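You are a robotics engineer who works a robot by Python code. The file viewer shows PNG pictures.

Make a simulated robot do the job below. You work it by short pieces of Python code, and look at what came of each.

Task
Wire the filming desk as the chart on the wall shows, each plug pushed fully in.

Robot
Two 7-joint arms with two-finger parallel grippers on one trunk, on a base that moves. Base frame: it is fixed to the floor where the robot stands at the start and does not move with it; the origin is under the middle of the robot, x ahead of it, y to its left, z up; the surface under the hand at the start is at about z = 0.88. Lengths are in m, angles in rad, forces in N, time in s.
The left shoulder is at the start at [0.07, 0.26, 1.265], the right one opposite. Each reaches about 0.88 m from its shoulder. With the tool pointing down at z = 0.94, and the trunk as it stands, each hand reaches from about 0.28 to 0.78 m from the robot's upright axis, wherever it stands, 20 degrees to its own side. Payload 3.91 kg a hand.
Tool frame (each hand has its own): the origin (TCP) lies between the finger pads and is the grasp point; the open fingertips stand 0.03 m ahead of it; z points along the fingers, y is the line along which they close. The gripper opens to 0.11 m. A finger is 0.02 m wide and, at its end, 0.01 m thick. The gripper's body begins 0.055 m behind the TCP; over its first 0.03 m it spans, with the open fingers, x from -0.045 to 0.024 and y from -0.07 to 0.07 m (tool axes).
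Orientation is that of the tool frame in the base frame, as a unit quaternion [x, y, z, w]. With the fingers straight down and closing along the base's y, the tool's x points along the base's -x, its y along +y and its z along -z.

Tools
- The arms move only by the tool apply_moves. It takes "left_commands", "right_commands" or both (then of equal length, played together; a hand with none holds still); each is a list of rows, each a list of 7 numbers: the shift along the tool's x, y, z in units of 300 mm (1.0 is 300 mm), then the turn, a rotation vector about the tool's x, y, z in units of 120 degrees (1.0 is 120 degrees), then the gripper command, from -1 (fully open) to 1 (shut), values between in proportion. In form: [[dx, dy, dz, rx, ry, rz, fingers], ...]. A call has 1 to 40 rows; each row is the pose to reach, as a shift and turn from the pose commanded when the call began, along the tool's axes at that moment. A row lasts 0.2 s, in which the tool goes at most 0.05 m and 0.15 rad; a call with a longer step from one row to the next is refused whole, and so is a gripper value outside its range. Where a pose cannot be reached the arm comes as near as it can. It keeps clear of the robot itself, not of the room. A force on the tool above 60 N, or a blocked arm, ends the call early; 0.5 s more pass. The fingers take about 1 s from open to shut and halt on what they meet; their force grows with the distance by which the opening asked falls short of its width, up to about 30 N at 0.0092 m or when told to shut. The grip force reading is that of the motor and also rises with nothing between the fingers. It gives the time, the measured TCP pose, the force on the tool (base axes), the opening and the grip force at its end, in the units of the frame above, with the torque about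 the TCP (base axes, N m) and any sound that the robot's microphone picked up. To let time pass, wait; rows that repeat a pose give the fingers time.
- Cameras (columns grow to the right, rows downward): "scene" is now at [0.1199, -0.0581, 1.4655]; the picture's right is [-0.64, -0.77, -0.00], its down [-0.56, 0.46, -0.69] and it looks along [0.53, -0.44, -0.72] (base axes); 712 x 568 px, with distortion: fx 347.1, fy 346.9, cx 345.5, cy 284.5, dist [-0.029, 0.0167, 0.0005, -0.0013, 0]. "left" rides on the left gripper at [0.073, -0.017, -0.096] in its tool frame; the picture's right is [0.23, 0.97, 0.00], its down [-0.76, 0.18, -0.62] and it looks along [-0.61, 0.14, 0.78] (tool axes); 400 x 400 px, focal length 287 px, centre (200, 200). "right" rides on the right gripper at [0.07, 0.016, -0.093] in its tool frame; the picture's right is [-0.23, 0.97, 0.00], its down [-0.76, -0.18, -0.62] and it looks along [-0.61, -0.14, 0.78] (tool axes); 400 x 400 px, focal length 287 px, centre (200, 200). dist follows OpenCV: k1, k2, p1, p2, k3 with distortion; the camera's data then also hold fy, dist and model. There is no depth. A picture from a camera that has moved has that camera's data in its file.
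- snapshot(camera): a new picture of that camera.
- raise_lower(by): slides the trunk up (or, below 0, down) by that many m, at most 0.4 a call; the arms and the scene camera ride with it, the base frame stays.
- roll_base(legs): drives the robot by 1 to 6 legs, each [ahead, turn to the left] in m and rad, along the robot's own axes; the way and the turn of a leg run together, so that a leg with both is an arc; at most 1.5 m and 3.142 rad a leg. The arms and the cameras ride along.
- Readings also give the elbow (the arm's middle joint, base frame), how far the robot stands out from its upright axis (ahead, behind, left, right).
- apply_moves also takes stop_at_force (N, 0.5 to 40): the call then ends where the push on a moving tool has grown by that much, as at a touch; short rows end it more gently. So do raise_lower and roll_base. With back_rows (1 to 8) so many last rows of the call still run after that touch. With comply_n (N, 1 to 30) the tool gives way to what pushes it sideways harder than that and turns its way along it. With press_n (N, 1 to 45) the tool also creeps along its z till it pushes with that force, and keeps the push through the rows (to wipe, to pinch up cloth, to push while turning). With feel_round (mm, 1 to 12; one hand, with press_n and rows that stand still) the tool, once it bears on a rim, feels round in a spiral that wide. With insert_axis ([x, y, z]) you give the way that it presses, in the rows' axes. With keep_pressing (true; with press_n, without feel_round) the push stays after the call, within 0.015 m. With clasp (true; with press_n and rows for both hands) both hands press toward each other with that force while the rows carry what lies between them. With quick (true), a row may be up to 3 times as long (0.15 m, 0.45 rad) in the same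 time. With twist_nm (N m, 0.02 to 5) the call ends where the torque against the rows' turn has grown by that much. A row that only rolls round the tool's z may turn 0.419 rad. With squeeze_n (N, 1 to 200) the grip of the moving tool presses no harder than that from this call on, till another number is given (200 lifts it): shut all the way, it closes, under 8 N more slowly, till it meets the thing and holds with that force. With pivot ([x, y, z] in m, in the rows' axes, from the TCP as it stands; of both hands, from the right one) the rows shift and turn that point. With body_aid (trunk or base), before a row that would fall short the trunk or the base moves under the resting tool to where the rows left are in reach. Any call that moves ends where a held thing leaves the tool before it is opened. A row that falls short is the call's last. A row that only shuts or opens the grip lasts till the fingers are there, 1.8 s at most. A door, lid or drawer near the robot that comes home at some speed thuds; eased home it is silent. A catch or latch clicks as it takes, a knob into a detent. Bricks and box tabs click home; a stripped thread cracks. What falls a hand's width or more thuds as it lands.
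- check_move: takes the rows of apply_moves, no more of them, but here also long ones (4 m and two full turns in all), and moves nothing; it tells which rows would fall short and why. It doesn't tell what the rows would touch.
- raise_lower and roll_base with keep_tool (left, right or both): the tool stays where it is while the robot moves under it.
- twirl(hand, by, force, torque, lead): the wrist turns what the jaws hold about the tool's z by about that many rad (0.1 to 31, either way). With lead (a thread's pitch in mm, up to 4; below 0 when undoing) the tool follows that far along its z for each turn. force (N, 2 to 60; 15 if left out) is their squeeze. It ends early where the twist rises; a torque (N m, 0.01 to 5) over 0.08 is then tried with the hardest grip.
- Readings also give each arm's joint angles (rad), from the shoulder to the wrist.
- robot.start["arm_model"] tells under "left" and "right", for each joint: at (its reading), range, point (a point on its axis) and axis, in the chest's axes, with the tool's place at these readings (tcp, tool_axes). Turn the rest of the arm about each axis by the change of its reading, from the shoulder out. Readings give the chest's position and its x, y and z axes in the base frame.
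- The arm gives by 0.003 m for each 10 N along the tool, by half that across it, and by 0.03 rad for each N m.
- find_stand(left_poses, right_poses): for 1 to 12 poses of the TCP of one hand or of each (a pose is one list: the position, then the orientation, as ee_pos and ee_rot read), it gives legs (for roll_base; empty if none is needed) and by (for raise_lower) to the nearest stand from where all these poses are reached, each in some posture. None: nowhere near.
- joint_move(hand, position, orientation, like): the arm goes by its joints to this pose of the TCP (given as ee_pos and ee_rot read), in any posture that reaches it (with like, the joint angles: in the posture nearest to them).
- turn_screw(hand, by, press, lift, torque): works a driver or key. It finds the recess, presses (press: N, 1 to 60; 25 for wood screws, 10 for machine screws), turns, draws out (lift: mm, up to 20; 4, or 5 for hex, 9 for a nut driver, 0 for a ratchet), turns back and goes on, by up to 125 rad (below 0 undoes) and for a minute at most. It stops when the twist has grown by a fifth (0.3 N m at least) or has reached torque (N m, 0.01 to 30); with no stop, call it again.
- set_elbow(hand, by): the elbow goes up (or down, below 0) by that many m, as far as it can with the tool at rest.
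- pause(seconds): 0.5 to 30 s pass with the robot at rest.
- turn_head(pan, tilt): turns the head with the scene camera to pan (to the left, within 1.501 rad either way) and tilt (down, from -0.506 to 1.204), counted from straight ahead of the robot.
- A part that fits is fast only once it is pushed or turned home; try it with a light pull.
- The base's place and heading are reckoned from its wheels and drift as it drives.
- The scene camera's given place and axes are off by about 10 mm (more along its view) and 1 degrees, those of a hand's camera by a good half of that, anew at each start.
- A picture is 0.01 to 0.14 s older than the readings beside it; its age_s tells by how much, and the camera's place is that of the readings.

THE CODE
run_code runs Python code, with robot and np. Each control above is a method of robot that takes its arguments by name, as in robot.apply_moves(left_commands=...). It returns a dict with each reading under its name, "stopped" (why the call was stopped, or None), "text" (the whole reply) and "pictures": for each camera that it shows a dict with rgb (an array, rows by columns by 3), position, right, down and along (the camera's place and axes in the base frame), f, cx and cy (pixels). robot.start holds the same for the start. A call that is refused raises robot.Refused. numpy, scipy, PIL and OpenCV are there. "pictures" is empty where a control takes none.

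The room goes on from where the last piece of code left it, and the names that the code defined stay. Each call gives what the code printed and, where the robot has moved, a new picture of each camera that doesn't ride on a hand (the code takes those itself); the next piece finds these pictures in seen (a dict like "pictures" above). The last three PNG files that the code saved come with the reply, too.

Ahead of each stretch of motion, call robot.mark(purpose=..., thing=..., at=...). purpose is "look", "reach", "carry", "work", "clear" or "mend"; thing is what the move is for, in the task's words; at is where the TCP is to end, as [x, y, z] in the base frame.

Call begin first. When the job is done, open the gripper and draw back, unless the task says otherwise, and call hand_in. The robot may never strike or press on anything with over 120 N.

Request:
begin()

```text
The code runs in /workdir/runs/start0.
clock: 0.0
left_ee_pos: [0.386, -0.0267, 1.3379]
left_ee_rot: [0.0, 1.0, 0.0, -0.001]
left_contact_force: [0.0, 1.0, 0.0]
left_torque: [0.0, 0.01, -0.02]
left_width: 0.1098
left_finger_force: 0.1
left_joint angles: [2.698, -0.061, -1.948, 1.642, -0.946, 1.086, -2.866]
left_elbow: [0.2429, 0.2052, 1.5996]
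right_ee_pos: [0.3449, -0.5311, 1.2024]
right_ee_rot: [0.0, 1.0, 0.0, 0.0]
right_contact_force: [-0.3, -0.9, -0.2]
right_torque: [-0.01, 0.02, 0.02]
right_width: 0.1098
right_finger_force: 0.0
right_joint angles: [0.002, 2.363, -0.129, 2.051, -1.042, 0.63, 2.173]
right_elbow: [0.0985, -0.5295, 1.5287]
trunk travel left (down, up): [-0.775, 0.165]
robot x, y, heading: [0.0022, 0.0037, -0.002]
stands out: [0.435, 0.284, 0.323, 0.607]
chest position: [0.0004, 0.0004, 1.2642]
chest axes: [[1.0, 0.0, -0.0001], [0.0, 1.0, 0.0002], [0.0001, -0.0002, 1.0]]
head pan, tilt: [-0.691, 0.81]
at 0 s; pictures: scene
```

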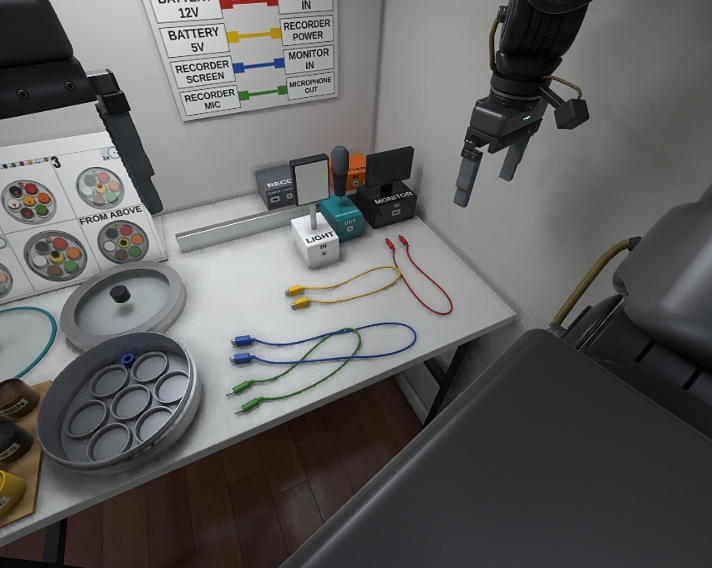

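```python
import os, json
from PIL import Image
print(os.getcwd())
s=robot.start
for k,v in s.items():
    if k=='pictures':
        for c,p in v.items(): print(c,{a:(b if a!='rgb' else b.shape) for a,b in p.items()})
    else: print(k,':',v)
print([m for m in dir(robot) if not m.startswith('_')])
def save(p,name,scale=1,box=None):
    im=Image.fromarray(np.asarray(p['rgb']).astype(np.uint8))
    if box: im=im.crop(box)
    if scale!=1: im=im.resize((int(im.width*scale),int(im.height*scale)),Image.LANCZOS)
    im.save(name)
r=robot.snapshot(camera='left'); save(r['pictures']['left'],'l.png',2)
r=robot.snapshot(camera='right'); save(r['pictures']['right'],'r.png',2)
print(r['text'])
save(s['pictures']['scene'],'s.png',4,(220,120,480,300))
```

```text
/workdir/runs/start0
stopped : None
text : clock: 0.0
left_ee_pos: [0.386, -0.0267, 1.3379]
left_ee_rot: [0.0, 1.0, 0.0, -0.001]
left_contact_force: [0.0, 1.0, 0.0]
left_torque: [0.0, 0.01, -0.02]
left_width: 0.1098
left_finger_force: 0.1
left_joint angles: [2.698, -0.061, -1.948, 1.642, -0.946, 1.086, -2.866]
left_elbow: [0.2429, 0.2052, 1.5996]
right_ee_pos: [0.3449, -0.5311, 1.2024]
right_ee_rot: [0.0, 1.0, 0.0, 0.0]
right_contact_force: [-0.3, -0.9, -0.2]
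right_torque: [-0.01, 0.02, 0.02]
right_width: 0.1098
right_finger_force: 0.0
right_joint angles: [0.002, 2.363, -0.129, 2.051, -1.042, 0.63, 2.173]
right_elbow: [0.0985, -0.5295, 1.5287]
trunk travel left (down, up): [-0.775, 0.165]
robot x, y, heading: [0.0022, 0.0037, -0.002]
stands out: [0.435, 0.284, 0.323, 0.607]
chest position: [0.0004, 0.0004, 1.2642]
chest axes: [[1.0, 0.0, -0.0001], [0.0, 1.0, 0.0002], [0.0001, -0.0002, 1.0]]
head pan, tilt: [-0.691, 0.81]
clock : 0.0
left_ee_pos : [0.386, -0.0267, 1.3379]
left_ee_rot : [0.0, 1.0, 0.0, -0.001]
left_contact_force : [0.0, 1.0, 0.0]
left_torque : [0.0, 0.01, -0.02]
left_width : 0.1098
left_finger_force : 0.1
left_joint angles : [2.698, -0.061, -1.948, 1.642, -0.946, 1.086, -2.866]
left_elbow : [0.2429, 0.2052, 1.5996]
right_ee_pos : [0.3449, -0.5311, 1.2024]
right_ee_rot : [0.0, 1.0, 0.0, 0.0]
right_contact_force : [-0.3, -0.9, -0.2]
right_torque : [-0.01, 0.02, 0.02]
right_width : 0.1098
right_finger_force : 0.0
right_joint angles : [0.002, 2.363, -0.129, 2.051, -1.042, 0.63, 2.173]
right_elbow : [0.0985, -0.5295, 1.5287]
trunk travel left (down, up) : [-0.775, 0.165]
robot x, y, heading : [0.0022, 0.0037, -0.002]
stands out : [0.435, 0.284, 0.323, 0.607]
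chest position : [0.0004, 0.0004, 1.2642]
chest axes : [[1.0, 0.0, -0.0001], [0.0, 1.0, 0.0002], [0.0001, -0.0002, 1.0]]
head pan, tilt : [-0.691, 0.81]
scene {'position': array([ 0.1199, -0.0581,  1.4655]), 'right': array([-6.372e-01, -7.707e-01, -1.000e-04]), 'down': array([-0.5584,  0.4618, -0.6892]), 'along': array([ 0.5312, -0.4391, -0.7246]), 'f': 347.1, 'cx': 345.5, 'cy': 284.5, 'fy': 346.9, 'dist': array([-0.029 ,  0.0167,  0.0005, -0.0013,  0.    ]), 'model': 'radial', 'age_s': 0.035, 'rgb': (568, 712, 3)}
right {'position': array([ 0.2742, -0.5139,  1.2957]), 'right': array([ 2.277e-01,  9.737e-01, -6.000e-04]), 'down': array([ 0.7626, -0.1779,  0.622 ]), 'along': array([ 0.6055, -0.142 , -0.7831]), 'f': 287.3, 'cx': 200.0, 'cy': 200.0, 'age_s': 0.039, 'rgb': (400, 400, 3)}
left {'position': array([ 0.3124, -0.0452,  1.4325]), 'right': array([-2.265e-01,  9.740e-01,  1.000e-04]), 'down': array([0.7612, 0.1769, 0.6239]), 'along': array([ 0.6077,  0.1414, -0.7815]), 'f': 287.3, 'cx': 200.0, 'cy': 200.0, 'age_s': 0.035, 'rgb': (400, 400, 3)}
arm_model : {'left': {'at': [2.69845, -0.06109, -1.94814, 1.64201, -0.94632, 1.08577, -2.86601], 'range': [[-1.15192, 2.96706], [-0.40143, 2.56563], [-2.56563, 2.56563], [0.03491, 2.51327], [-1.46608, 1.46608], [-2.00713, 2.00713], [-3.00197, 3.00197]], 'point': [[0.0699, 0.1881, 0.0], [0.0699, 0.2605, 0.0], [0.1184, 0.2536, 0.1024], [0.2413, 0.2087, 0.3348], [0.3196, -0.009, 0.299], [0.3856, -0.0277, 0.2628], [0.3856, -0.0277, 0.2078]], 'axis': [[0.0, -1.0, 0.0002], [-0.9035, 0.0001, 0.4287], [-0.4279, 0.0608, -0.9018], [0.8495, 0.3677, -0.3783], [-0.4487, 0.1266, -0.8847], [0.2718, 0.9624, -0.0002], [0.0001, 0.0001, 1.0]], 'slides': [False, False, False, False, False, False, False], 'tcp': [0.3856, -0.0277, 0.0728], 'tool_axes':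 [[-1.0, -0.0003, 0.0001], [-0.0003, 1.0, -0.0001], [-0.0001, -0.0001, -1.0]]}, 'right': {'at': [0.00175, 2.36248, -0.12985, 2.05129, -1.04126, 0.63076, 2.17259], 'range': [[-1.15192, 2.96706], [-0.40143, 2.56563], [-2.56563, 2.56563], [0.03491, 2.51327], [-1.46608, 1.46608], [-2.00713, 2.00713], [-3.00197, 3.00197]], 'point': [[0.0699, -0.1875, 0.0001], [0.0699, -0.2598, 0.0001], [0.0697, -0.3396, 0.0809], [0.1001, -0.5285, 0.2667], [0.3185, -0.4928, 0.1903], [0.3444, -0.5305, 0.1277], [0.3444, -0.5305, 0.0727]], 'axis': [[0.0, -1.0, 0.0002], [-1.0, 0.0, -0.0019], [-0.0014, -0.7025, 0.7117], [0.1281, 0.7057, 0.6968], [0.4572, -0.6655, 0.5899], [0.8243, 0.5662, -0.0001], [0.0001, -0.0003, -1.0]], 'slides': [False, False, False, False, False, False, False], 'tcp': [0.3444, -0.5305, -0.0623], 'tool_axes': [[-1.0, 0.0, -0.0001], [0.0, 1.0, -0.0003], [0.0001, -0.0003, -1.0]]}}
['Refused', 'start']
taken
at 0 s; pictures: l.png, r.png, s.png
```

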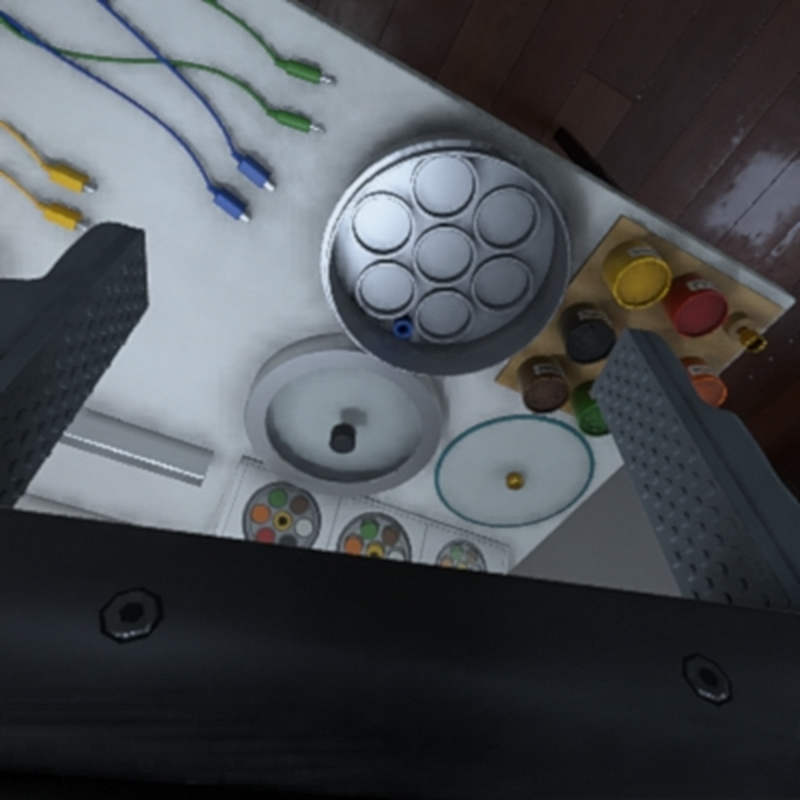

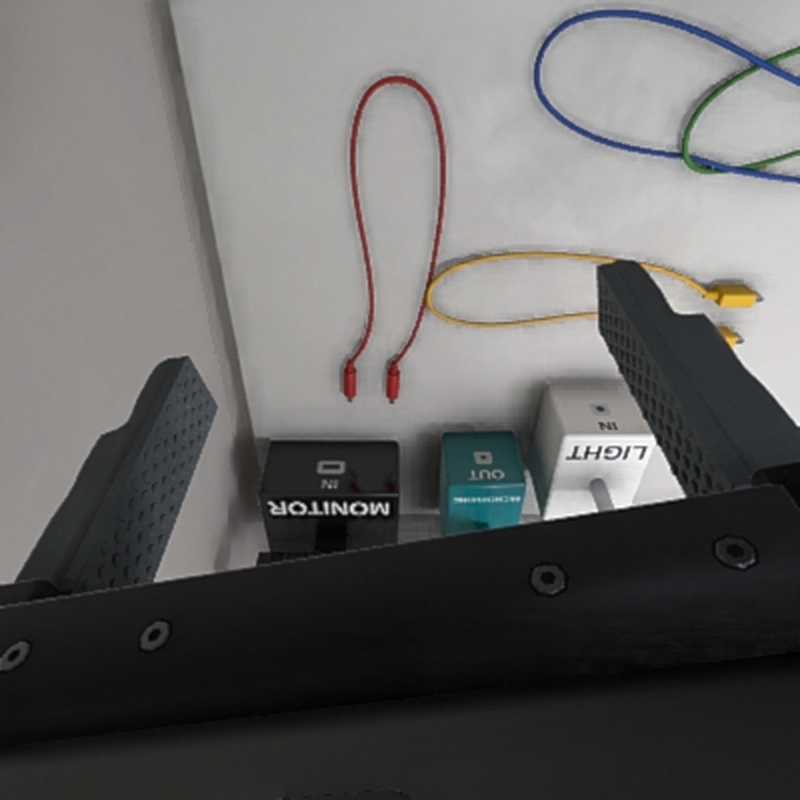

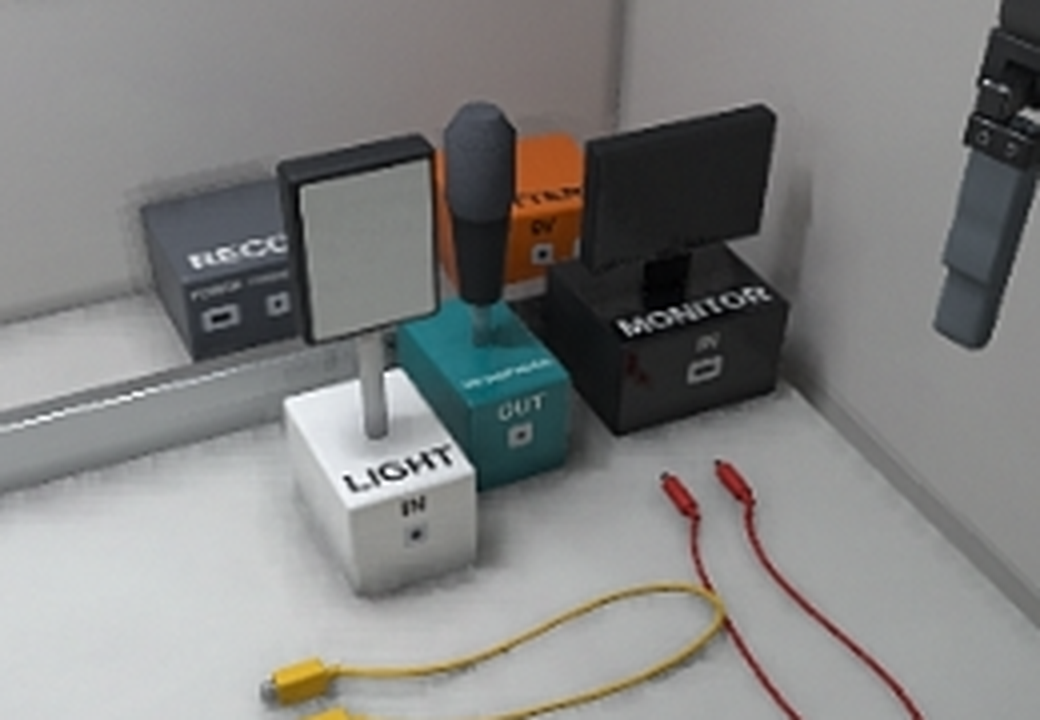

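```python
robot.mark(purpose='look',thing='chart on the wall',at=[0.3449,-0.5311,1.2024])
P0=robot.start['pictures']
r=robot.turn_head(pan=-0.60,tilt=0.45)
print(r['text'])
S1=r['pictures']['scene']
save(S1,'s.png',3,(100,0,460,400))
```

```text
clock: 1.2
left_ee_pos: [0.386, -0.0267, 1.3379]
left_ee_rot: [0.0, 1.0, 0.0, -0.001]
left_contact_force: [0.3, 0.0, 0.4]
left_torque: [0.0, 0.0, -0.02]
left_width: 0.1098
left_finger_force: 0.1
left_joint angles: [2.698, -0.061, -1.948, 1.642, -0.946, 1.086, -2.866]
left_elbow: [0.2429, 0.2052, 1.5996]
right_ee_pos: [0.3449, -0.5311, 1.2024]
right_ee_rot: [0.0, 1.0, 0.0, 0.0]
right_contact_force: [1.2, -0.5, 0.6]
right_torque: [0.03, -0.02, -0.04]
right_width: 0.1098
right_finger_force: 0.1
right_joint angles: [0.002, 2.363, -0.129, 2.051, -1.042, 0.63, 2.173]
right_elbow: [0.0985, -0.5295, 1.5287]
trunk travel left (down, up): [-0.775, 0.165]
robot x, y, heading: [0.0022, 0.0037, -0.002]
stands out: [0.435, 0.284, 0.323, 0.607]
chest position: [0.0004, 0.0004, 1.2642]
chest axes: [[1.0, 0.0, -0.0001], [0.0, 1.0, 0.0003], [0.0001, -0.0003, 1.0]]
head pan, tilt: [-0.6, 0.452]
Traceback (most recent call last):
  File "code2", line 6, in <module>
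    S1=r['pictures']['scene']
       ~~~~~~~~~~~~~^^^^^^^^^
KeyError: 'scene'
at 1 s; pictures: scene
```

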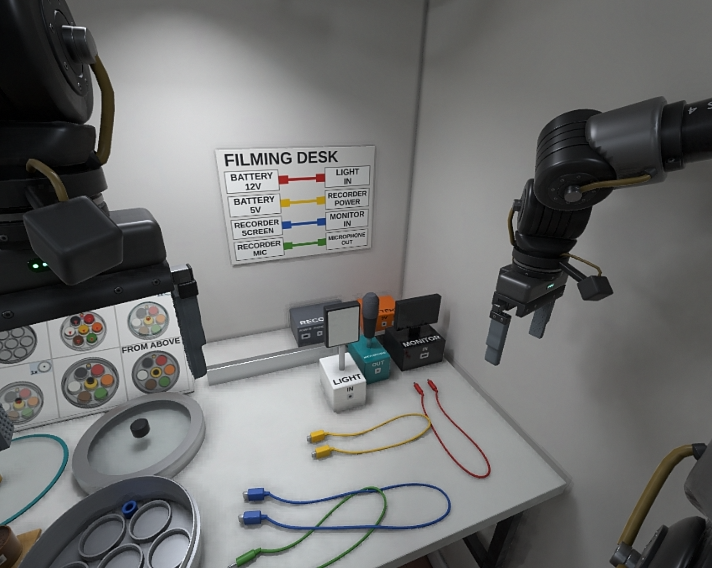

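```python
import cv2
from scipy.spatial.transform import Rotation as Rot
S1=seen['scene']; S0=P0['scene']; R0=P0['right']; L0=P0['left']
def ray(p,u,v):
    if 'dist' in p and p.get('dist') is not None:
        K=np.array([[p['f'],0,p['cx']],[0,p.get('fy',p['f']),p['cy']],[0,0,1]])
        x,y=cv2.undistortPoints(np.array([[[u,v]]],float),K,np.array(p['dist'],float))[0,0]
    else:
        x=(u-p['cx'])/p['f']; y=(v-p['cy'])/p['f']
    d=np.array(p['along'])+x*np.array(p['right'])+y*np.array(p['down'])
    return np.array(p['position']),d/np.linalg.norm(d)
def onz(p,u,v,z):
    o,d=ray(p,u,v); return o+d*(z-o[2])/d[2]
def proj(p,X):
    X=np.array(X,float)-np.array(p['position'])
    c=np.array([X@p['right'],X@p['down'],X@p['along']])
    x,y=c[0]/c[2],c[1]/c[2]
    if p.get('dist') is not None:
        k1,k2,p1,p2,k3=p['dist']; r2=x*x+y*y; k=1+k1*r2+k2*r2*r2+k3*r2**3
        x,y=x*k+2*p1*x*y+p2*(r2+2*x*x), y*k+p1*(r2+2*y*y)+2*p2*x*y
    return np.array([p['cx']+p['f']*x,p['cy']+p.get('fy',p['f'])*y])
def tri(*obs):
    A=np.zeros((3,3));b=np.zeros(3);rs=[]
    for p,u,v in obs:
        o,d=ray(p,u,v);M=np.eye(3)-np.outer(d,d);A+=M;b+=M@o;rs.append((o,M))
    X=np.linalg.solve(A,b)
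    return X,[round(float(np.linalg.norm(M@(X-o))),4) for o,M in rs]
np.set_printoptions(precision=4,suppress=True,linewidth=150)
def avg(cam,n=6):
    ps=[robot.snapshot(camera=cam)['pictures'][cam] for i in range(n)]
    p=dict(ps[-1]); p['rgb']=np.mean([q['rgb'].astype(float) for q in ps],0); return p
S1=avg('scene'); R0=avg('right'); L0=avg('left')
save(S1,'s.png',6,(270,280,460,420))
save(S1,'s2.png',4,(200,130,400,280))
save(R0,'r.png',5,(120,160,340,290))
for n,a,b in [('light in',(324,254),(299.5,204.5)),('mic out',(350,229),(241.5,228.5)),('mon in',(396,212.5),(165.5,233.5)),('red1',(390,244),(196,190)),('red2',(403.5,240),(175,190)),('y1',(295.5,290),(365,169)),('y2',(300,304),(367,148))]:
    print(n,tri((S0,*a),(R0,*b)))
```

```text
light in (array([ 0.6296, -0.4168,  0.9102]), [0.0063, 0.0063])
mic out (array([ 0.6608, -0.524 ,  0.914 ]), [0.0063, 0.0063])
mon in (array([ 0.6344, -0.6634,  0.9191]), [0.0048, 0.0048])
red1 (array([ 0.577 , -0.5905,  0.8834]), [0.0064, 0.0064])
red2 (array([ 0.5643, -0.626 ,  0.8875]), [0.0053, 0.0053])
y1 (array([ 0.5896, -0.306 ,  0.8944]), [0.0055, 0.0055])
y2 (array([ 0.5624, -0.298 ,  0.8763]), [0.0062, 0.0062])
at 1 s; pictures: s.png, s2.png, r.png
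```

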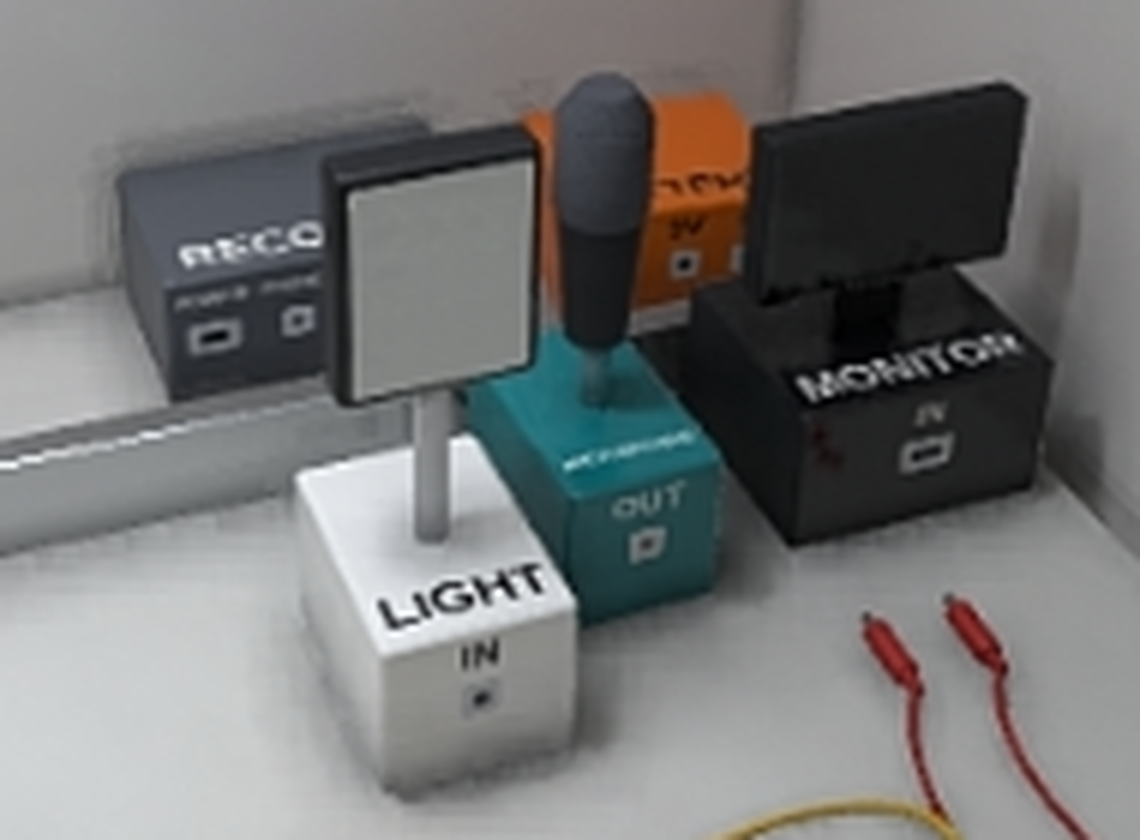

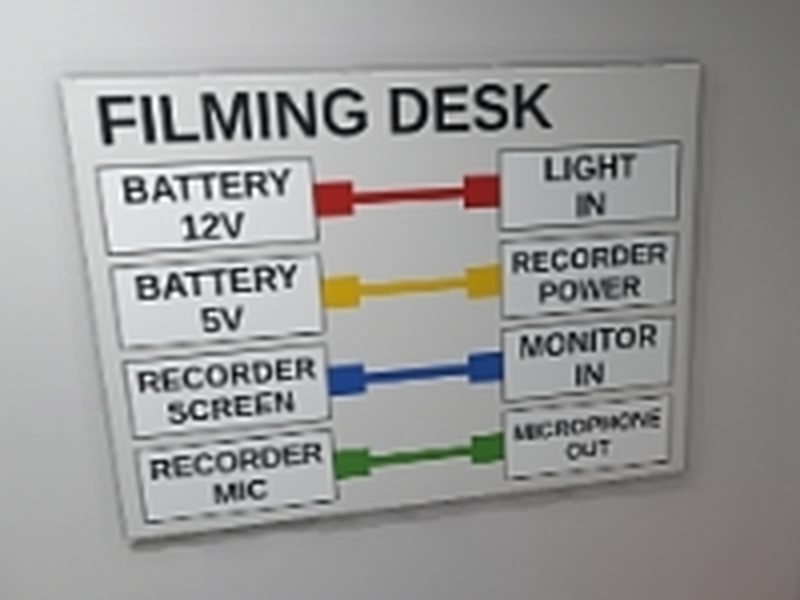

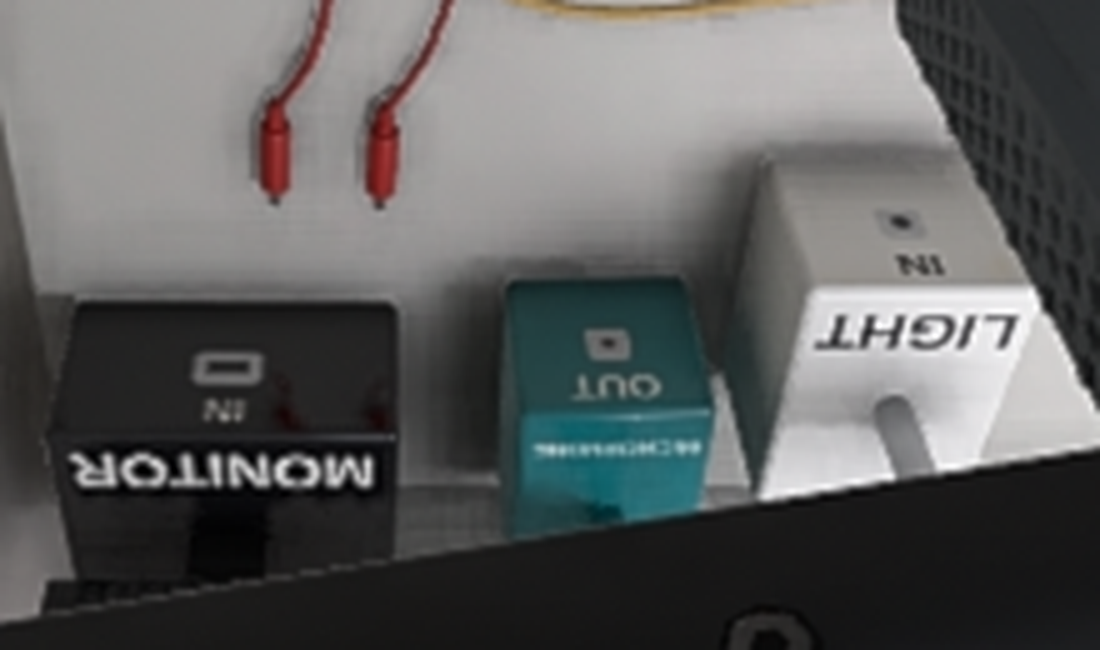

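```python
from PIL import ImageDraw
def projN(p,X):
    X=X-np.array(p['position'])
    c=np.stack([X@p['right'],X@p['down'],X@p['along']],-1)
    x,y=c[...,0]/c[...,2],c[...,1]/c[...,2]
    if p.get('dist') is not None:
        k1,k2,p1,p2,k3=p['dist']; r2=x*x+y*y; k=1+k1*r2+k2*r2*r2+k3*r2**3
        x,y=x*k+2*p1*x*y+p2*(r2+2*x*x), y*k+p1*(r2+2*y*y)+2*p2*x*y
    u=p['cx']+p['f']*x; v=p['cy']+p.get('fy',p['f'])*y
    u[c[...,2]<=0]=-1
    return u.astype(np.float32),v.astype(np.float32)
def topmap(p,name,z=0.88,xr=(0.15,1.05),yr=(-0.9,0.2),res=0.001,grid=0.1):
    xs=np.arange(xr[1],xr[0],-res); ys=np.arange(yr[1],yr[0],-res)
    X=np.stack([*np.meshgrid(xs,ys,indexing='ij'),np.full((len(xs),len(ys)),z)],-1)
    u,v=projN(p,X)
    im=cv2.remap(np.asarray(p['rgb']).astype(np.float32),u,v,cv2.INTER_CUBIC)
    im=Image.fromarray(np.clip(im,0,255).astype(np.uint8)); d=ImageDraw.Draw(im)
    for x in np.arange(np.ceil(xr[0]/grid)*grid,xr[1],grid):
        r=(xr[1]-x)/res; d.line([(0,r),(im.width,r)],fill=(0,200,255),width=1); d.text((2,r+1),'%.2f'%x,fill=(255,0,255))
    for y in np.arange(np.ceil(yr[0]/grid)*grid,yr[1],grid):
        c=(yr[1]-y)/res; d.line([(c,0),(c,im.height)],fill=(0,200,255),width=1); d.text((c+1,2),'%.2f'%y,fill=(255,0,255))
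    im.save(name)
topmap(S0,'m0.png'); topmap(R0,'m1.png'); topmap(L0,'m2.png')
```

```text
at 1 s; pictures: m0.png, m1.png, m2.png
```

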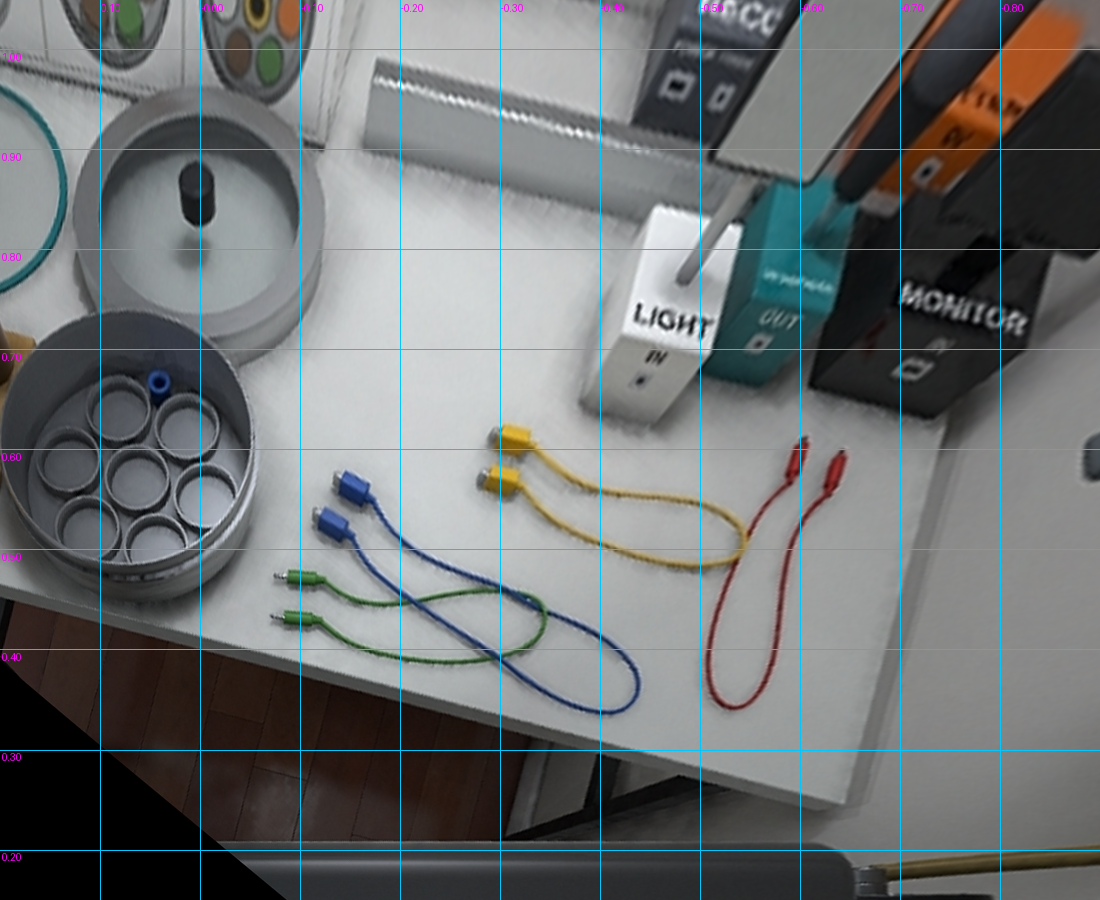

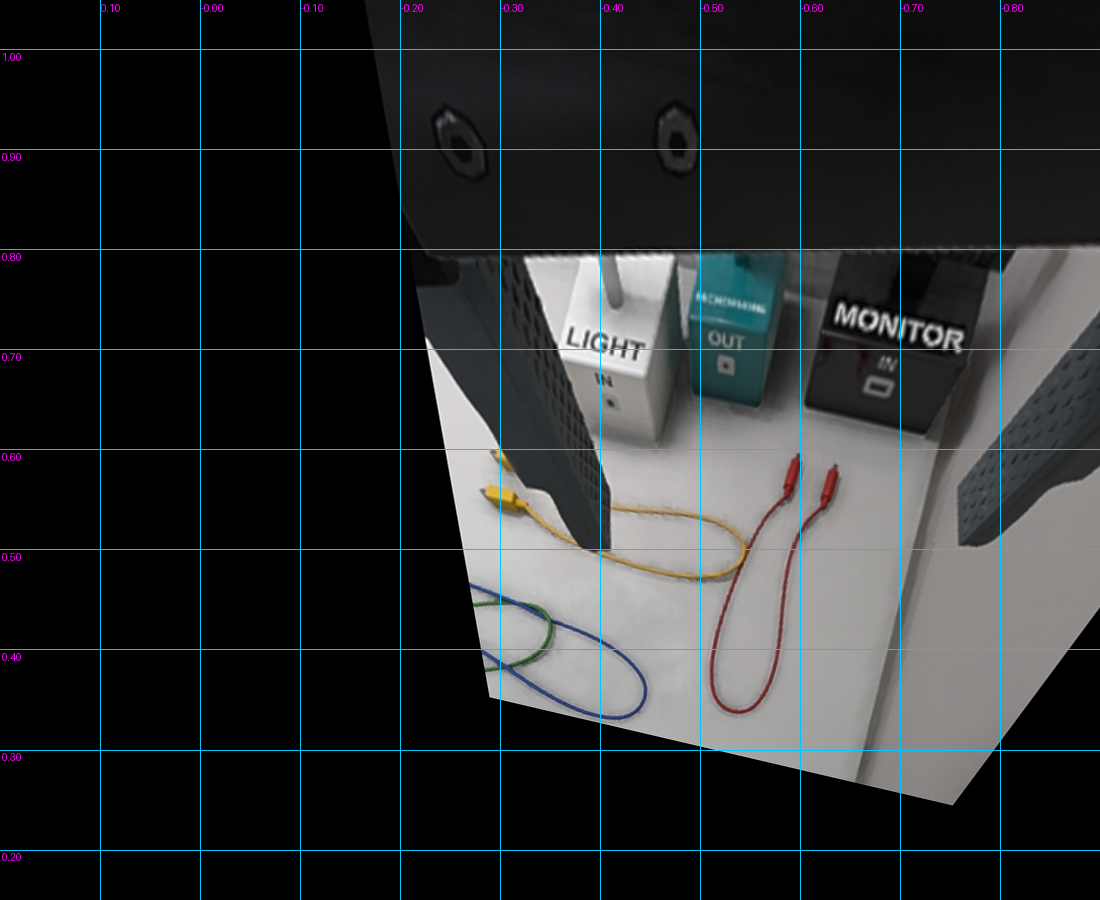

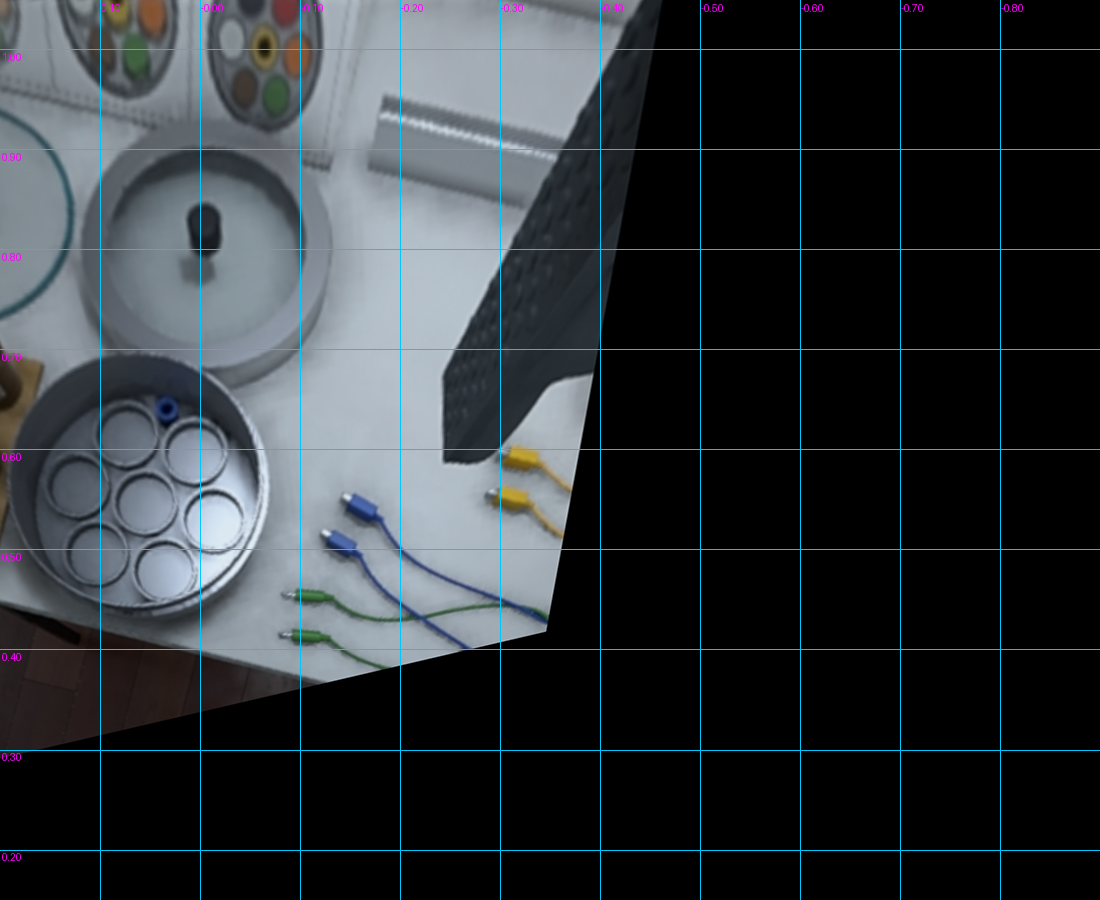

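```python
a=onz(S0,0,547,0.88); b=onz(S0,517,316,0.88); print(a,b,np.degrees(np.arctan2(*(a-b)[[0,1]])))
TH=-np.radians(14.3)
U=np.array([np.cos(TH),np.sin(TH),0]);V=np.array([-np.sin(TH),np.cos(TH),0]);Z=np.array([0,0,1.])
def uv(X): return np.array([X@U,X@V,X[2]])
def xyz(u,v,z): return u*U+v*V+z*Z
for n,px in [('tblcorner',(517,316)),('tbl right',(420,219)),('light bl',(309,268)),('light br',(339,261)),('mic br',(362,236)),('mon bl',(375,228)),('mon br',(414,217)),('rec bl',(268,209)),('rail l',(182,253)),('tbl back',(200,203))]:
    print(n,uv(onz(S0,*px,0.88)))
for px in [(397,378),(410,405),(420,425)]: print('floor',uv(onz(S0,*px,0.0)))
def onu(p,a,b,u):
    o,d=ray(p,a,b); return o+d*(u-o@U)/(d@U)
for u in (1.1,1.15): print('corner',uv(onu(S1,402,280,u)),uv(onu(S1,425,30,u)))
print('light top',uv(onu(S0,292,163,0.76)),uv(onu(S0,328,155,0.76)))
print('mic top',uv(onu(S0,340,147,0.82)))
print('mon top',uv(onu(S0,367,156,0.83)),uv(onu(S0,413,147,0.83)))
print('rec power',uv(onu(S0,275,199,1.0)),uv(onu(S0,290,195.5,1.0)),'rec top',uv(onu(S0,262,190,1.0)),'bat',uv(onu(S0,355.5,183.5,1.0)))
save(S0,'s.png',4,(150,170,330,280))
save(S0,'s2.png',4,(210,300,430,430))
save(S0,'s3.png',4,(380,280,560,460))
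def toolR(yaw,pitch):
    # plug direction = heading yaw (base frame); fingers tilt forward by pitch
    f=np.array([np.cos(yaw),np.sin(yaw),0]);l=np.array([-np.sin(yaw),np.cos(yaw),0])
    z=f*np.sin(pitch)-Z*np.cos(pitch); x=np.cross(l,z)
    return np.stack([x,l,z],1)
def pose(p,Rm): return list(map(float,p))+list(map(float,Rot.from_matrix(Rm).as_quat()))
pt=np.radians(20)
ps=[pose(xyz(0.97,v,0.94),toolR(TH,pt)) for v in (-0.2,-0.35,-0.5)]+[pose(xyz(0.70,-0.45,0.91),toolR(TH,pt)),pose(xyz(0.43,0,0.91),toolR(TH+np.pi/2,pt)),pose(xyz(0.62,-0.15,0.91),toolR(TH+np.pi/2,pt))]
r=robot.find_stand(right_poses=ps); print(r)
r=robot.find_stand(right_poses=ps[:3]); print(r)
r=robot.find_stand(right_poses=ps[:3],left_poses=ps[:1]); print(r)
```

```text
[0.4687 0.26   0.88  ] [ 0.2409 -0.6386  0.88  ] 14.226774673959392
tblcorner [ 0.3911 -0.5593  0.88  ]
tbl right [ 0.7764 -0.5665  0.88  ]
light bl [ 0.7224 -0.2077  0.88  ]
light br [ 0.714  -0.2844  0.88  ]
mic br [ 0.7779 -0.3815  0.88  ]
mon bl [ 0.794  -0.4301  0.88  ]
mon br [ 0.7918 -0.5563  0.88  ]
rec bl [ 1.0092 -0.1894  0.88  ]
rail l [0.9138 0.0663 0.88  ]
tbl back [ 1.1288 -0.0129  0.88  ]
floor [ 0.7461 -0.5822  0.    ]
floor [ 0.6088 -0.5662  0.    ]
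floor [ 0.5156 -0.5568  0.    ]
corner [ 1.1    -0.5817  0.9911] [ 1.1    -0.5944  1.7077]
corner [ 1.15   -0.611   0.9644] [ 1.15   -0.6243  1.7185]
light top [ 0.76   -0.207   1.1354] [ 0.76   -0.2845  1.1359]
mic top [ 0.82   -0.3389  1.1171]
mon top [ 0.83   -0.4145  1.0758] [ 0.83   -0.5463  1.0727]
rec power [ 1.     -0.2129  0.9129] [ 1.     -0.2583  0.9122] rec top [ 1.     -0.1812  0.9505] bat [ 1.     -0.4721  0.8982]
{'stopped': None, 'text': 'legs: [[0.0, -0.464], [0.3354, 0.0], [0.0, 0.464]]\nby: 0.1', 'legs': [[0.0, -0.464], [0.3354, 0.0], [0.0, 0.464]], 'by': 0.1, 'pictures': {}}
{'stopped': None, 'text': 'legs: [[0.0, -0.244], [0.3092, 0.0], [0.0, 0.244]]\nby: 0.0', 'legs': [[0.0, -0.244], [0.3092, 0.0], [0.0, 0.244]], 'by': 0.0, 'pictures': {}}
{'stopped': None, 'text': 'legs: [[0.0, -0.541], [0.4373, 0.0], [0.0, 0.279]]\nby: 0.0', 'legs': [[0.0, -0.541], [0.4373, 0.0], [0.0, 0.279]], 'by': 0.0, 'pictures': {}}
at 1 s; pictures: scene, s.png, s2.png, s3.png
```

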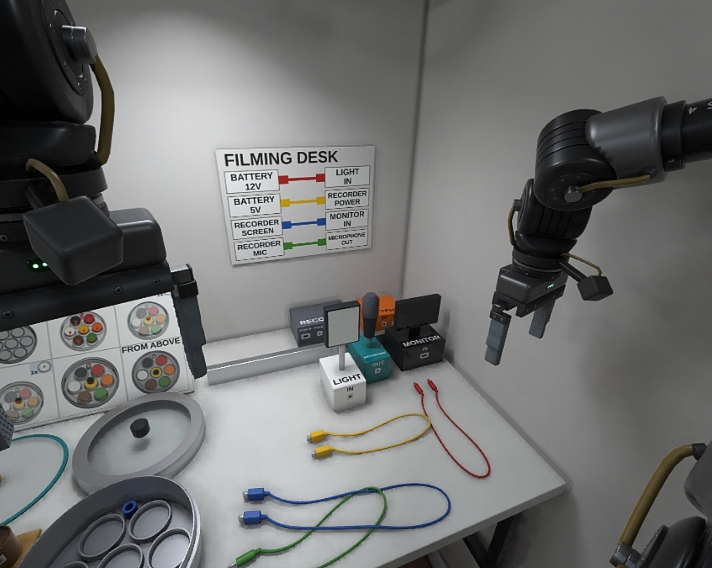

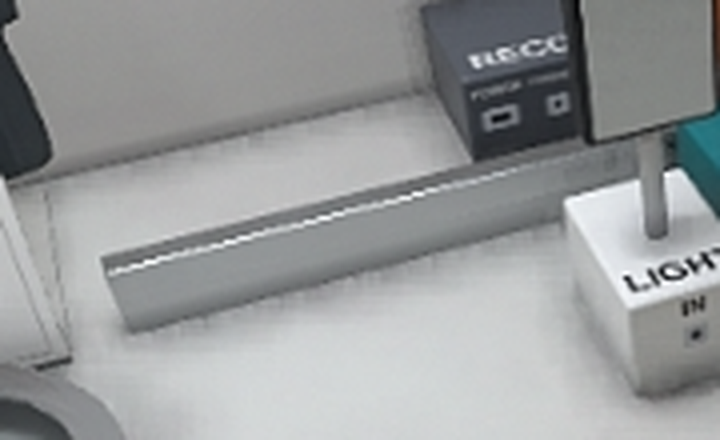

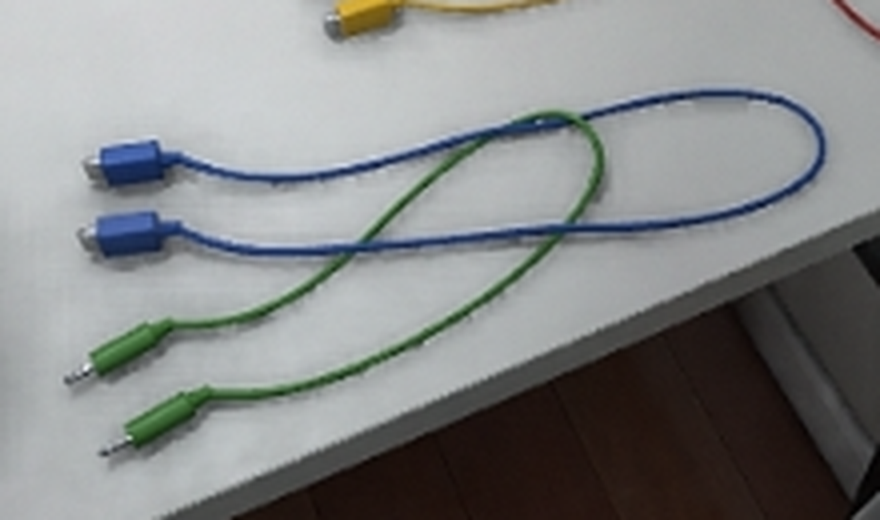

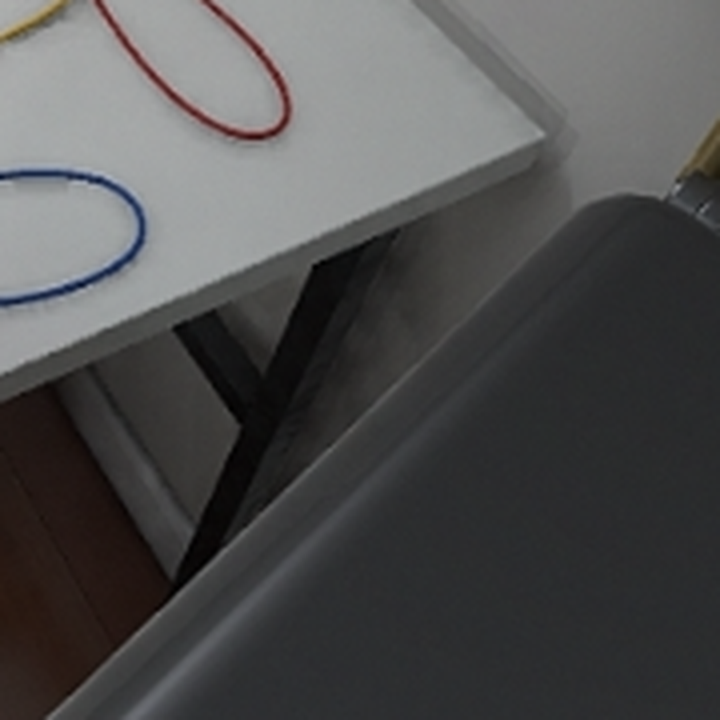

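```python
AM=robot.start['arm_model']
def fk(hand,q,chest=np.zeros(3),cax=np.eye(3)):
    m=AM[hand]; Rm=np.eye(3); t=np.zeros(3); pts=[];axs=[]
    for i in range(7):
        p=np.array(m['point'][i]);a=np.array(m['axis'][i]);a=a/np.linalg.norm(a)
        pw=Rm@p+t; aw=Rm@a; pts.append(pw);axs.append(aw)
        Ri=Rot.from_rotvec(aw*(q[i]-m['at'][i])).as_matrix()
        Rm=Ri@Rm; t=Ri@(t-pw)+pw
    tcp=Rm@np.array(m['tcp'])+t; Rt=Rm@np.array(m['tool_axes']).T
    return cax@tcp+chest,cax@Rt,[cax@p+chest for p in pts]
st=robot.start
print(fk('right',st['right_joint angles'],np.array(st['chest position'])))
r=robot.check_move(right_commands=[[-0.5,0.3,0.3,0,0,0,-1]]); print(r)
r=robot.check_move(right_commands=[[-1.8,0,0.8,0,0,0,-1]]); print(r)
```

```text
(array([ 0.345 , -0.5302,  1.2023]), array([[-1.    ,  0.0004,  0.0011],
       [ 0.0004,  1.    , -0.0018],
       [-0.0011, -0.0018, -1.    ]]), [array([ 0.0703, -0.1871,  1.2643]), array([ 0.0703, -0.2594,  1.2643]), array([ 0.0701, -0.3392,  1.3451]), array([ 0.1004, -0.5279,  1.5311]), array([ 0.3189, -0.4922,  1.4549]), array([ 0.3448, -0.53  ,  1.3923]), array([ 0.3449, -0.53  ,  1.3373])])
{'stopped': None, 'text': 'every row is in reach', 'every row is in reach': '', 'pictures': {}}
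{'stopped': None, 'text': 'right hand would fall short: row 1 (row 1: joint 1, 2 at its end (1 is at the shoulder); short by 0.289 m and 0.0 rad; no clear posture reaches the last pose from here; it does with the base 0.3 m ahead and 0.0 to the left; with body_aid the robot looks for a place from which the rows are in reach)', 'right hand would fall short': 'row 1 (row 1: joint 1, 2 at its end (1 is at the shoulder); short by 0.289 m and 0.0 rad; no clear posture reaches the last pose from here; it does with the base 0.3 m ahead and 0.0 to the left; with body_aid the robot looks for a place from which the rows are in reach)', 'pictures': {}}
at 1 s; pictures: scene
```

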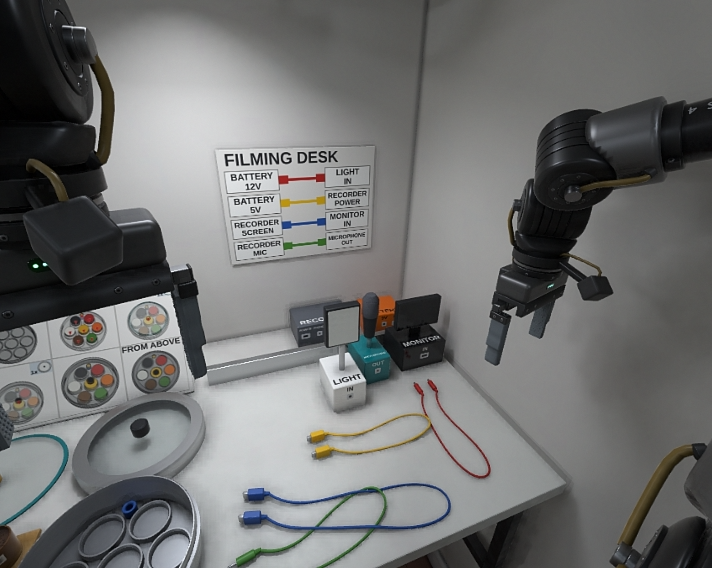

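```python
from scipy.optimize import least_squares
RNG={h:np.array(AM[h]['range']) for h in AM}
def ik(hand,p,Rm,q0,chest,cax,w=0.02,it=60):
    q=np.array(q0,float); lo,hi=RNG[hand].T
    for k in range(it):
        m=AM[hand]; R_=np.eye(3); t=np.zeros(3); pts=[];axs=[]
        for i in range(7):
            pp=np.array(m['point'][i]);a=np.array(m['axis'][i]);a=a/np.linalg.norm(a)
            pw=R_@pp+t; aw=R_@a; pts.append(pw);axs.append(aw)
            Ri=cv2.Rodrigues(aw*(q[i]-m['at'][i]))[0]
            R_=Ri@R_; t=Ri@(t-pw)+pw
        tcp=R_@np.array(m['tcp'])+t; Rt=R_@np.array(m['tool_axes']).T
        e=np.r_[cax.T@(p-chest)-tcp,0.3*Rot.from_matrix(cax.T@Rm@Rt.T).as_rotvec()]
        if np.linalg.norm(e)<3e-4: break
        J=np.array([np.r_[np.cross(axs[i],tcp-pts[i]),0.3*axs[i]] for i in range(7)]).T
        free=np.ones(7)
        for _ in range(3):
            Jf=J*free; dq=Jf.T@np.linalg.solve(Jf@Jf.T+w*w*np.eye(6),e)
            bad=((q>=hi-0.021)&(dq>0))|((q<=lo+0.021)&(dq<0))
            if not bad.any(): break
            free[bad]=0
        dq*=min(1,0.3/max(np.abs(dq).max(),1e-9))
        q=np.clip(q+dq,lo+0.02,hi-0.02)
    return q,np.linalg.norm(e),[cax@x+chest for x in pts]
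def Rz(a): return Rot.from_rotvec([0,0,a]).as_matrix()
rng=np.random.default_rng(0)
def sols(p,Rm,chest,cax,n=24):
    out=[]
    for i in range(n):
        q,e,pts=ik('right',p,Rm,rng.uniform(*RNG['right'].T),chest,cax,it=40)
        if e<1e-3: out.append((q,pts))
    return out
keys={'bat':(0.98,-0.5,0.94,0),'rec':(0.98,-0.21,0.94,0),'mon':(0.76,-0.49,0.94,0),'red':(0.69,-0.45,0.91,0),'yel':(0.62,-0.16,0.91,80),'blu':(0.53,-0.02,0.91,75),'grn':(0.43,-0.01,0.91,100)}
import time
for (su,sv,sh,sz) in [(0.30,0.0,14,1.30),(0.21,-0.08,40,1.30)]:
    print('stand',su,sv,sh,sz)
    chest=xyz(su,sv,sz);cax=Rz(TH+np.radians(sh))
    for k,(u,v,z,yw) in keys.items():
        ss=sols(xyz(u,v,z),toolR(TH+np.radians(yw),np.radians(15)),chest,cax,16)
        ss.sort(key=lambda s:s[1][3][2])
        print(' ',k,len(ss))
        for q,pts in ss[::max(1,len(ss)//4)]: print('    ',np.round(q,2),np.round(uv(pts[3]),2))
```

```text
stand 0.3 0.0 14 1.3
  bat 2
     [ 1.24  0.32  1.34  0.9   1.45 -0.67 -2.43] [ 0.79 -0.3   1.19]
     [ 1.6   0.39  2.09  1.1   1.03 -0.   -2.88] [ 0.8  -0.32  1.29]
  rec 8
     [ 0.6   0.29 -0.31  1.48  1.04 -1.93 -0.57] [ 0.68 -0.27  1.02]
     [ 0.71 -0.07  0.73  1.42 -1.3  -1.99  0.84] [ 0.69 -0.16  1.03]
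     [ 1.63  0.69 -2.09  1.49 -0.96 -0.14  2.62] [ 0.78 -0.38  1.3 ]
     [ 1.82  0.56 -2.52  1.54 -0.67 -0.02  2.8 ] [ 0.79 -0.34  1.36]
  mon 9
     [ 1.5   0.33  1.91  1.97  1.44 -0.42  2.63] [ 0.8  -0.3   1.26]
     [ 1.78  1.7  -2.16  2.01 -1.   -0.31  2.04] [ 0.5  -0.61  1.28]
     [ 0.4   1.7  -0.98  2.02 -0.77 -0.27  2.1 ] [ 0.53 -0.6   1.33]
     [ 1.76  0.45  2.14  2.    1.04 -0.32  2.56] [ 0.79 -0.34  1.35]
     [-0.8   2.22 -0.58  2.04  0.12 -0.21  2.33] [ 0.67 -0.5   1.43]
  red 9
     [-0.73  1.1   0.56  2.21 -1.36 -0.54  2.06] [ 0.43 -0.59  1.17]
     [ 1.61  1.74 -2.22  2.22 -0.83 -0.5   2.1 ] [ 0.48 -0.61  1.28]
     [ 1.33  1.72 -2.    2.22 -0.75 -0.5   2.11] [ 0.49 -0.61  1.29]
     [ 1.73  0.57  2.3   2.22  1.01 -0.51  2.27] [ 0.78 -0.38  1.33]
     [ 2.15  0.93  2.55  2.23  0.33 -0.49  2.21] [ 0.69 -0.49  1.39]
  yel 0
  blu 0
  grn 0
stand 0.21 -0.08 40 1.3
  bat 11
     [ 0.39  0.63  1.04  1.24  0.39 -1.74 -0.83] [ 0.68 -0.34  1.04]
     [ 0.44  0.68  1.36  1.13 -0.92 -1.74  0.17] [ 0.69 -0.35  1.05]
     [ 1.27  0.76  1.72  0.96  1.35 -0.43 -2.55] [ 0.8  -0.3   1.22]
     [ 1.37  1.58 -1.84  1.14 -0.89  0.11  1.91] [ 0.69 -0.51  1.29]
     [1.98 1.   2.38 1.22 0.52 0.27 2.98] [ 0.78 -0.37  1.35]
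     [1.99 1.   2.39 1.23 0.5  0.28 2.97] [ 0.78 -0.37  1.35]
  rec 8
     [ 0.48  0.28  0.71  1.57 -0.35 -1.86  0.27] [ 0.65 -0.21  0.99]
     [ 0.41  0.39  0.41  1.56  0.4  -1.86 -0.18] [ 0.66 -0.25  0.99]
     [ 0.66  0.23  1.04  1.44 -1.2  -1.96  0.78] [ 0.68 -0.17  1.02]
     [ 1.71  1.14 -2.19  1.5  -0.95 -0.14  2.63] [ 0.78 -0.37  1.31]
  mon 6
     [-1.08  0.87  1.15  1.97 -1.41 -0.41  1.96] [ 0.48 -0.59  1.18]
     [ 1.8   2.2  -2.    1.99 -1.16 -0.34  2.  ] [ 0.49 -0.6   1.24]
     [ 1.72  2.18 -2.    2.   -1.08 -0.32  2.02] [ 0.5  -0.61  1.26]
     [ 1.51  0.8   1.96  1.97  1.4  -0.4   2.62] [ 0.8  -0.3   1.27]
     [-0.78  2.11 -1.17  2.02  0.6  -0.24  2.45] [ 0.75 -0.41  1.41]
     [ 2.95  1.12  1.79  2.03  0.18 -0.21  2.34] [ 0.68 -0.48  1.43]
  red 6
     [-1.08  0.73  1.03  2.2  -1.38 -0.54  2.05] [ 0.43 -0.59  1.16]
     [-1.12  0.74  1.02  2.21 -1.34 -0.54  2.06] [ 0.43 -0.59  1.17]
     [-0.72  1.97 -1.16  2.22  0.56 -0.49  2.23] [ 0.73 -0.45  1.38]
     [ 0.61  1.94 -1.89  2.22 -0.1  -0.48  2.17] [ 0.61 -0.56  1.38]
     [ 0.53  1.93 -1.85  2.22 -0.06 -0.48  2.17] [ 0.62 -0.55  1.39]
     [-0.25  1.91 -1.41  2.22  0.31 -0.48  2.21] [ 0.69 -0.5   1.39]
  yel 0
  blu 0
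  grn 0
at 1 s; pictures: none, as the robot has not moved
```

```python
save(R0,'r.png',9,(300,10,400,110))
save(R0,'r2.png',9,(190,110,290,180))
save(L0,'l.png',6,(0,0,180,130))
```

```text
at 1 s; pictures: r.png, r2.png, l.png
```

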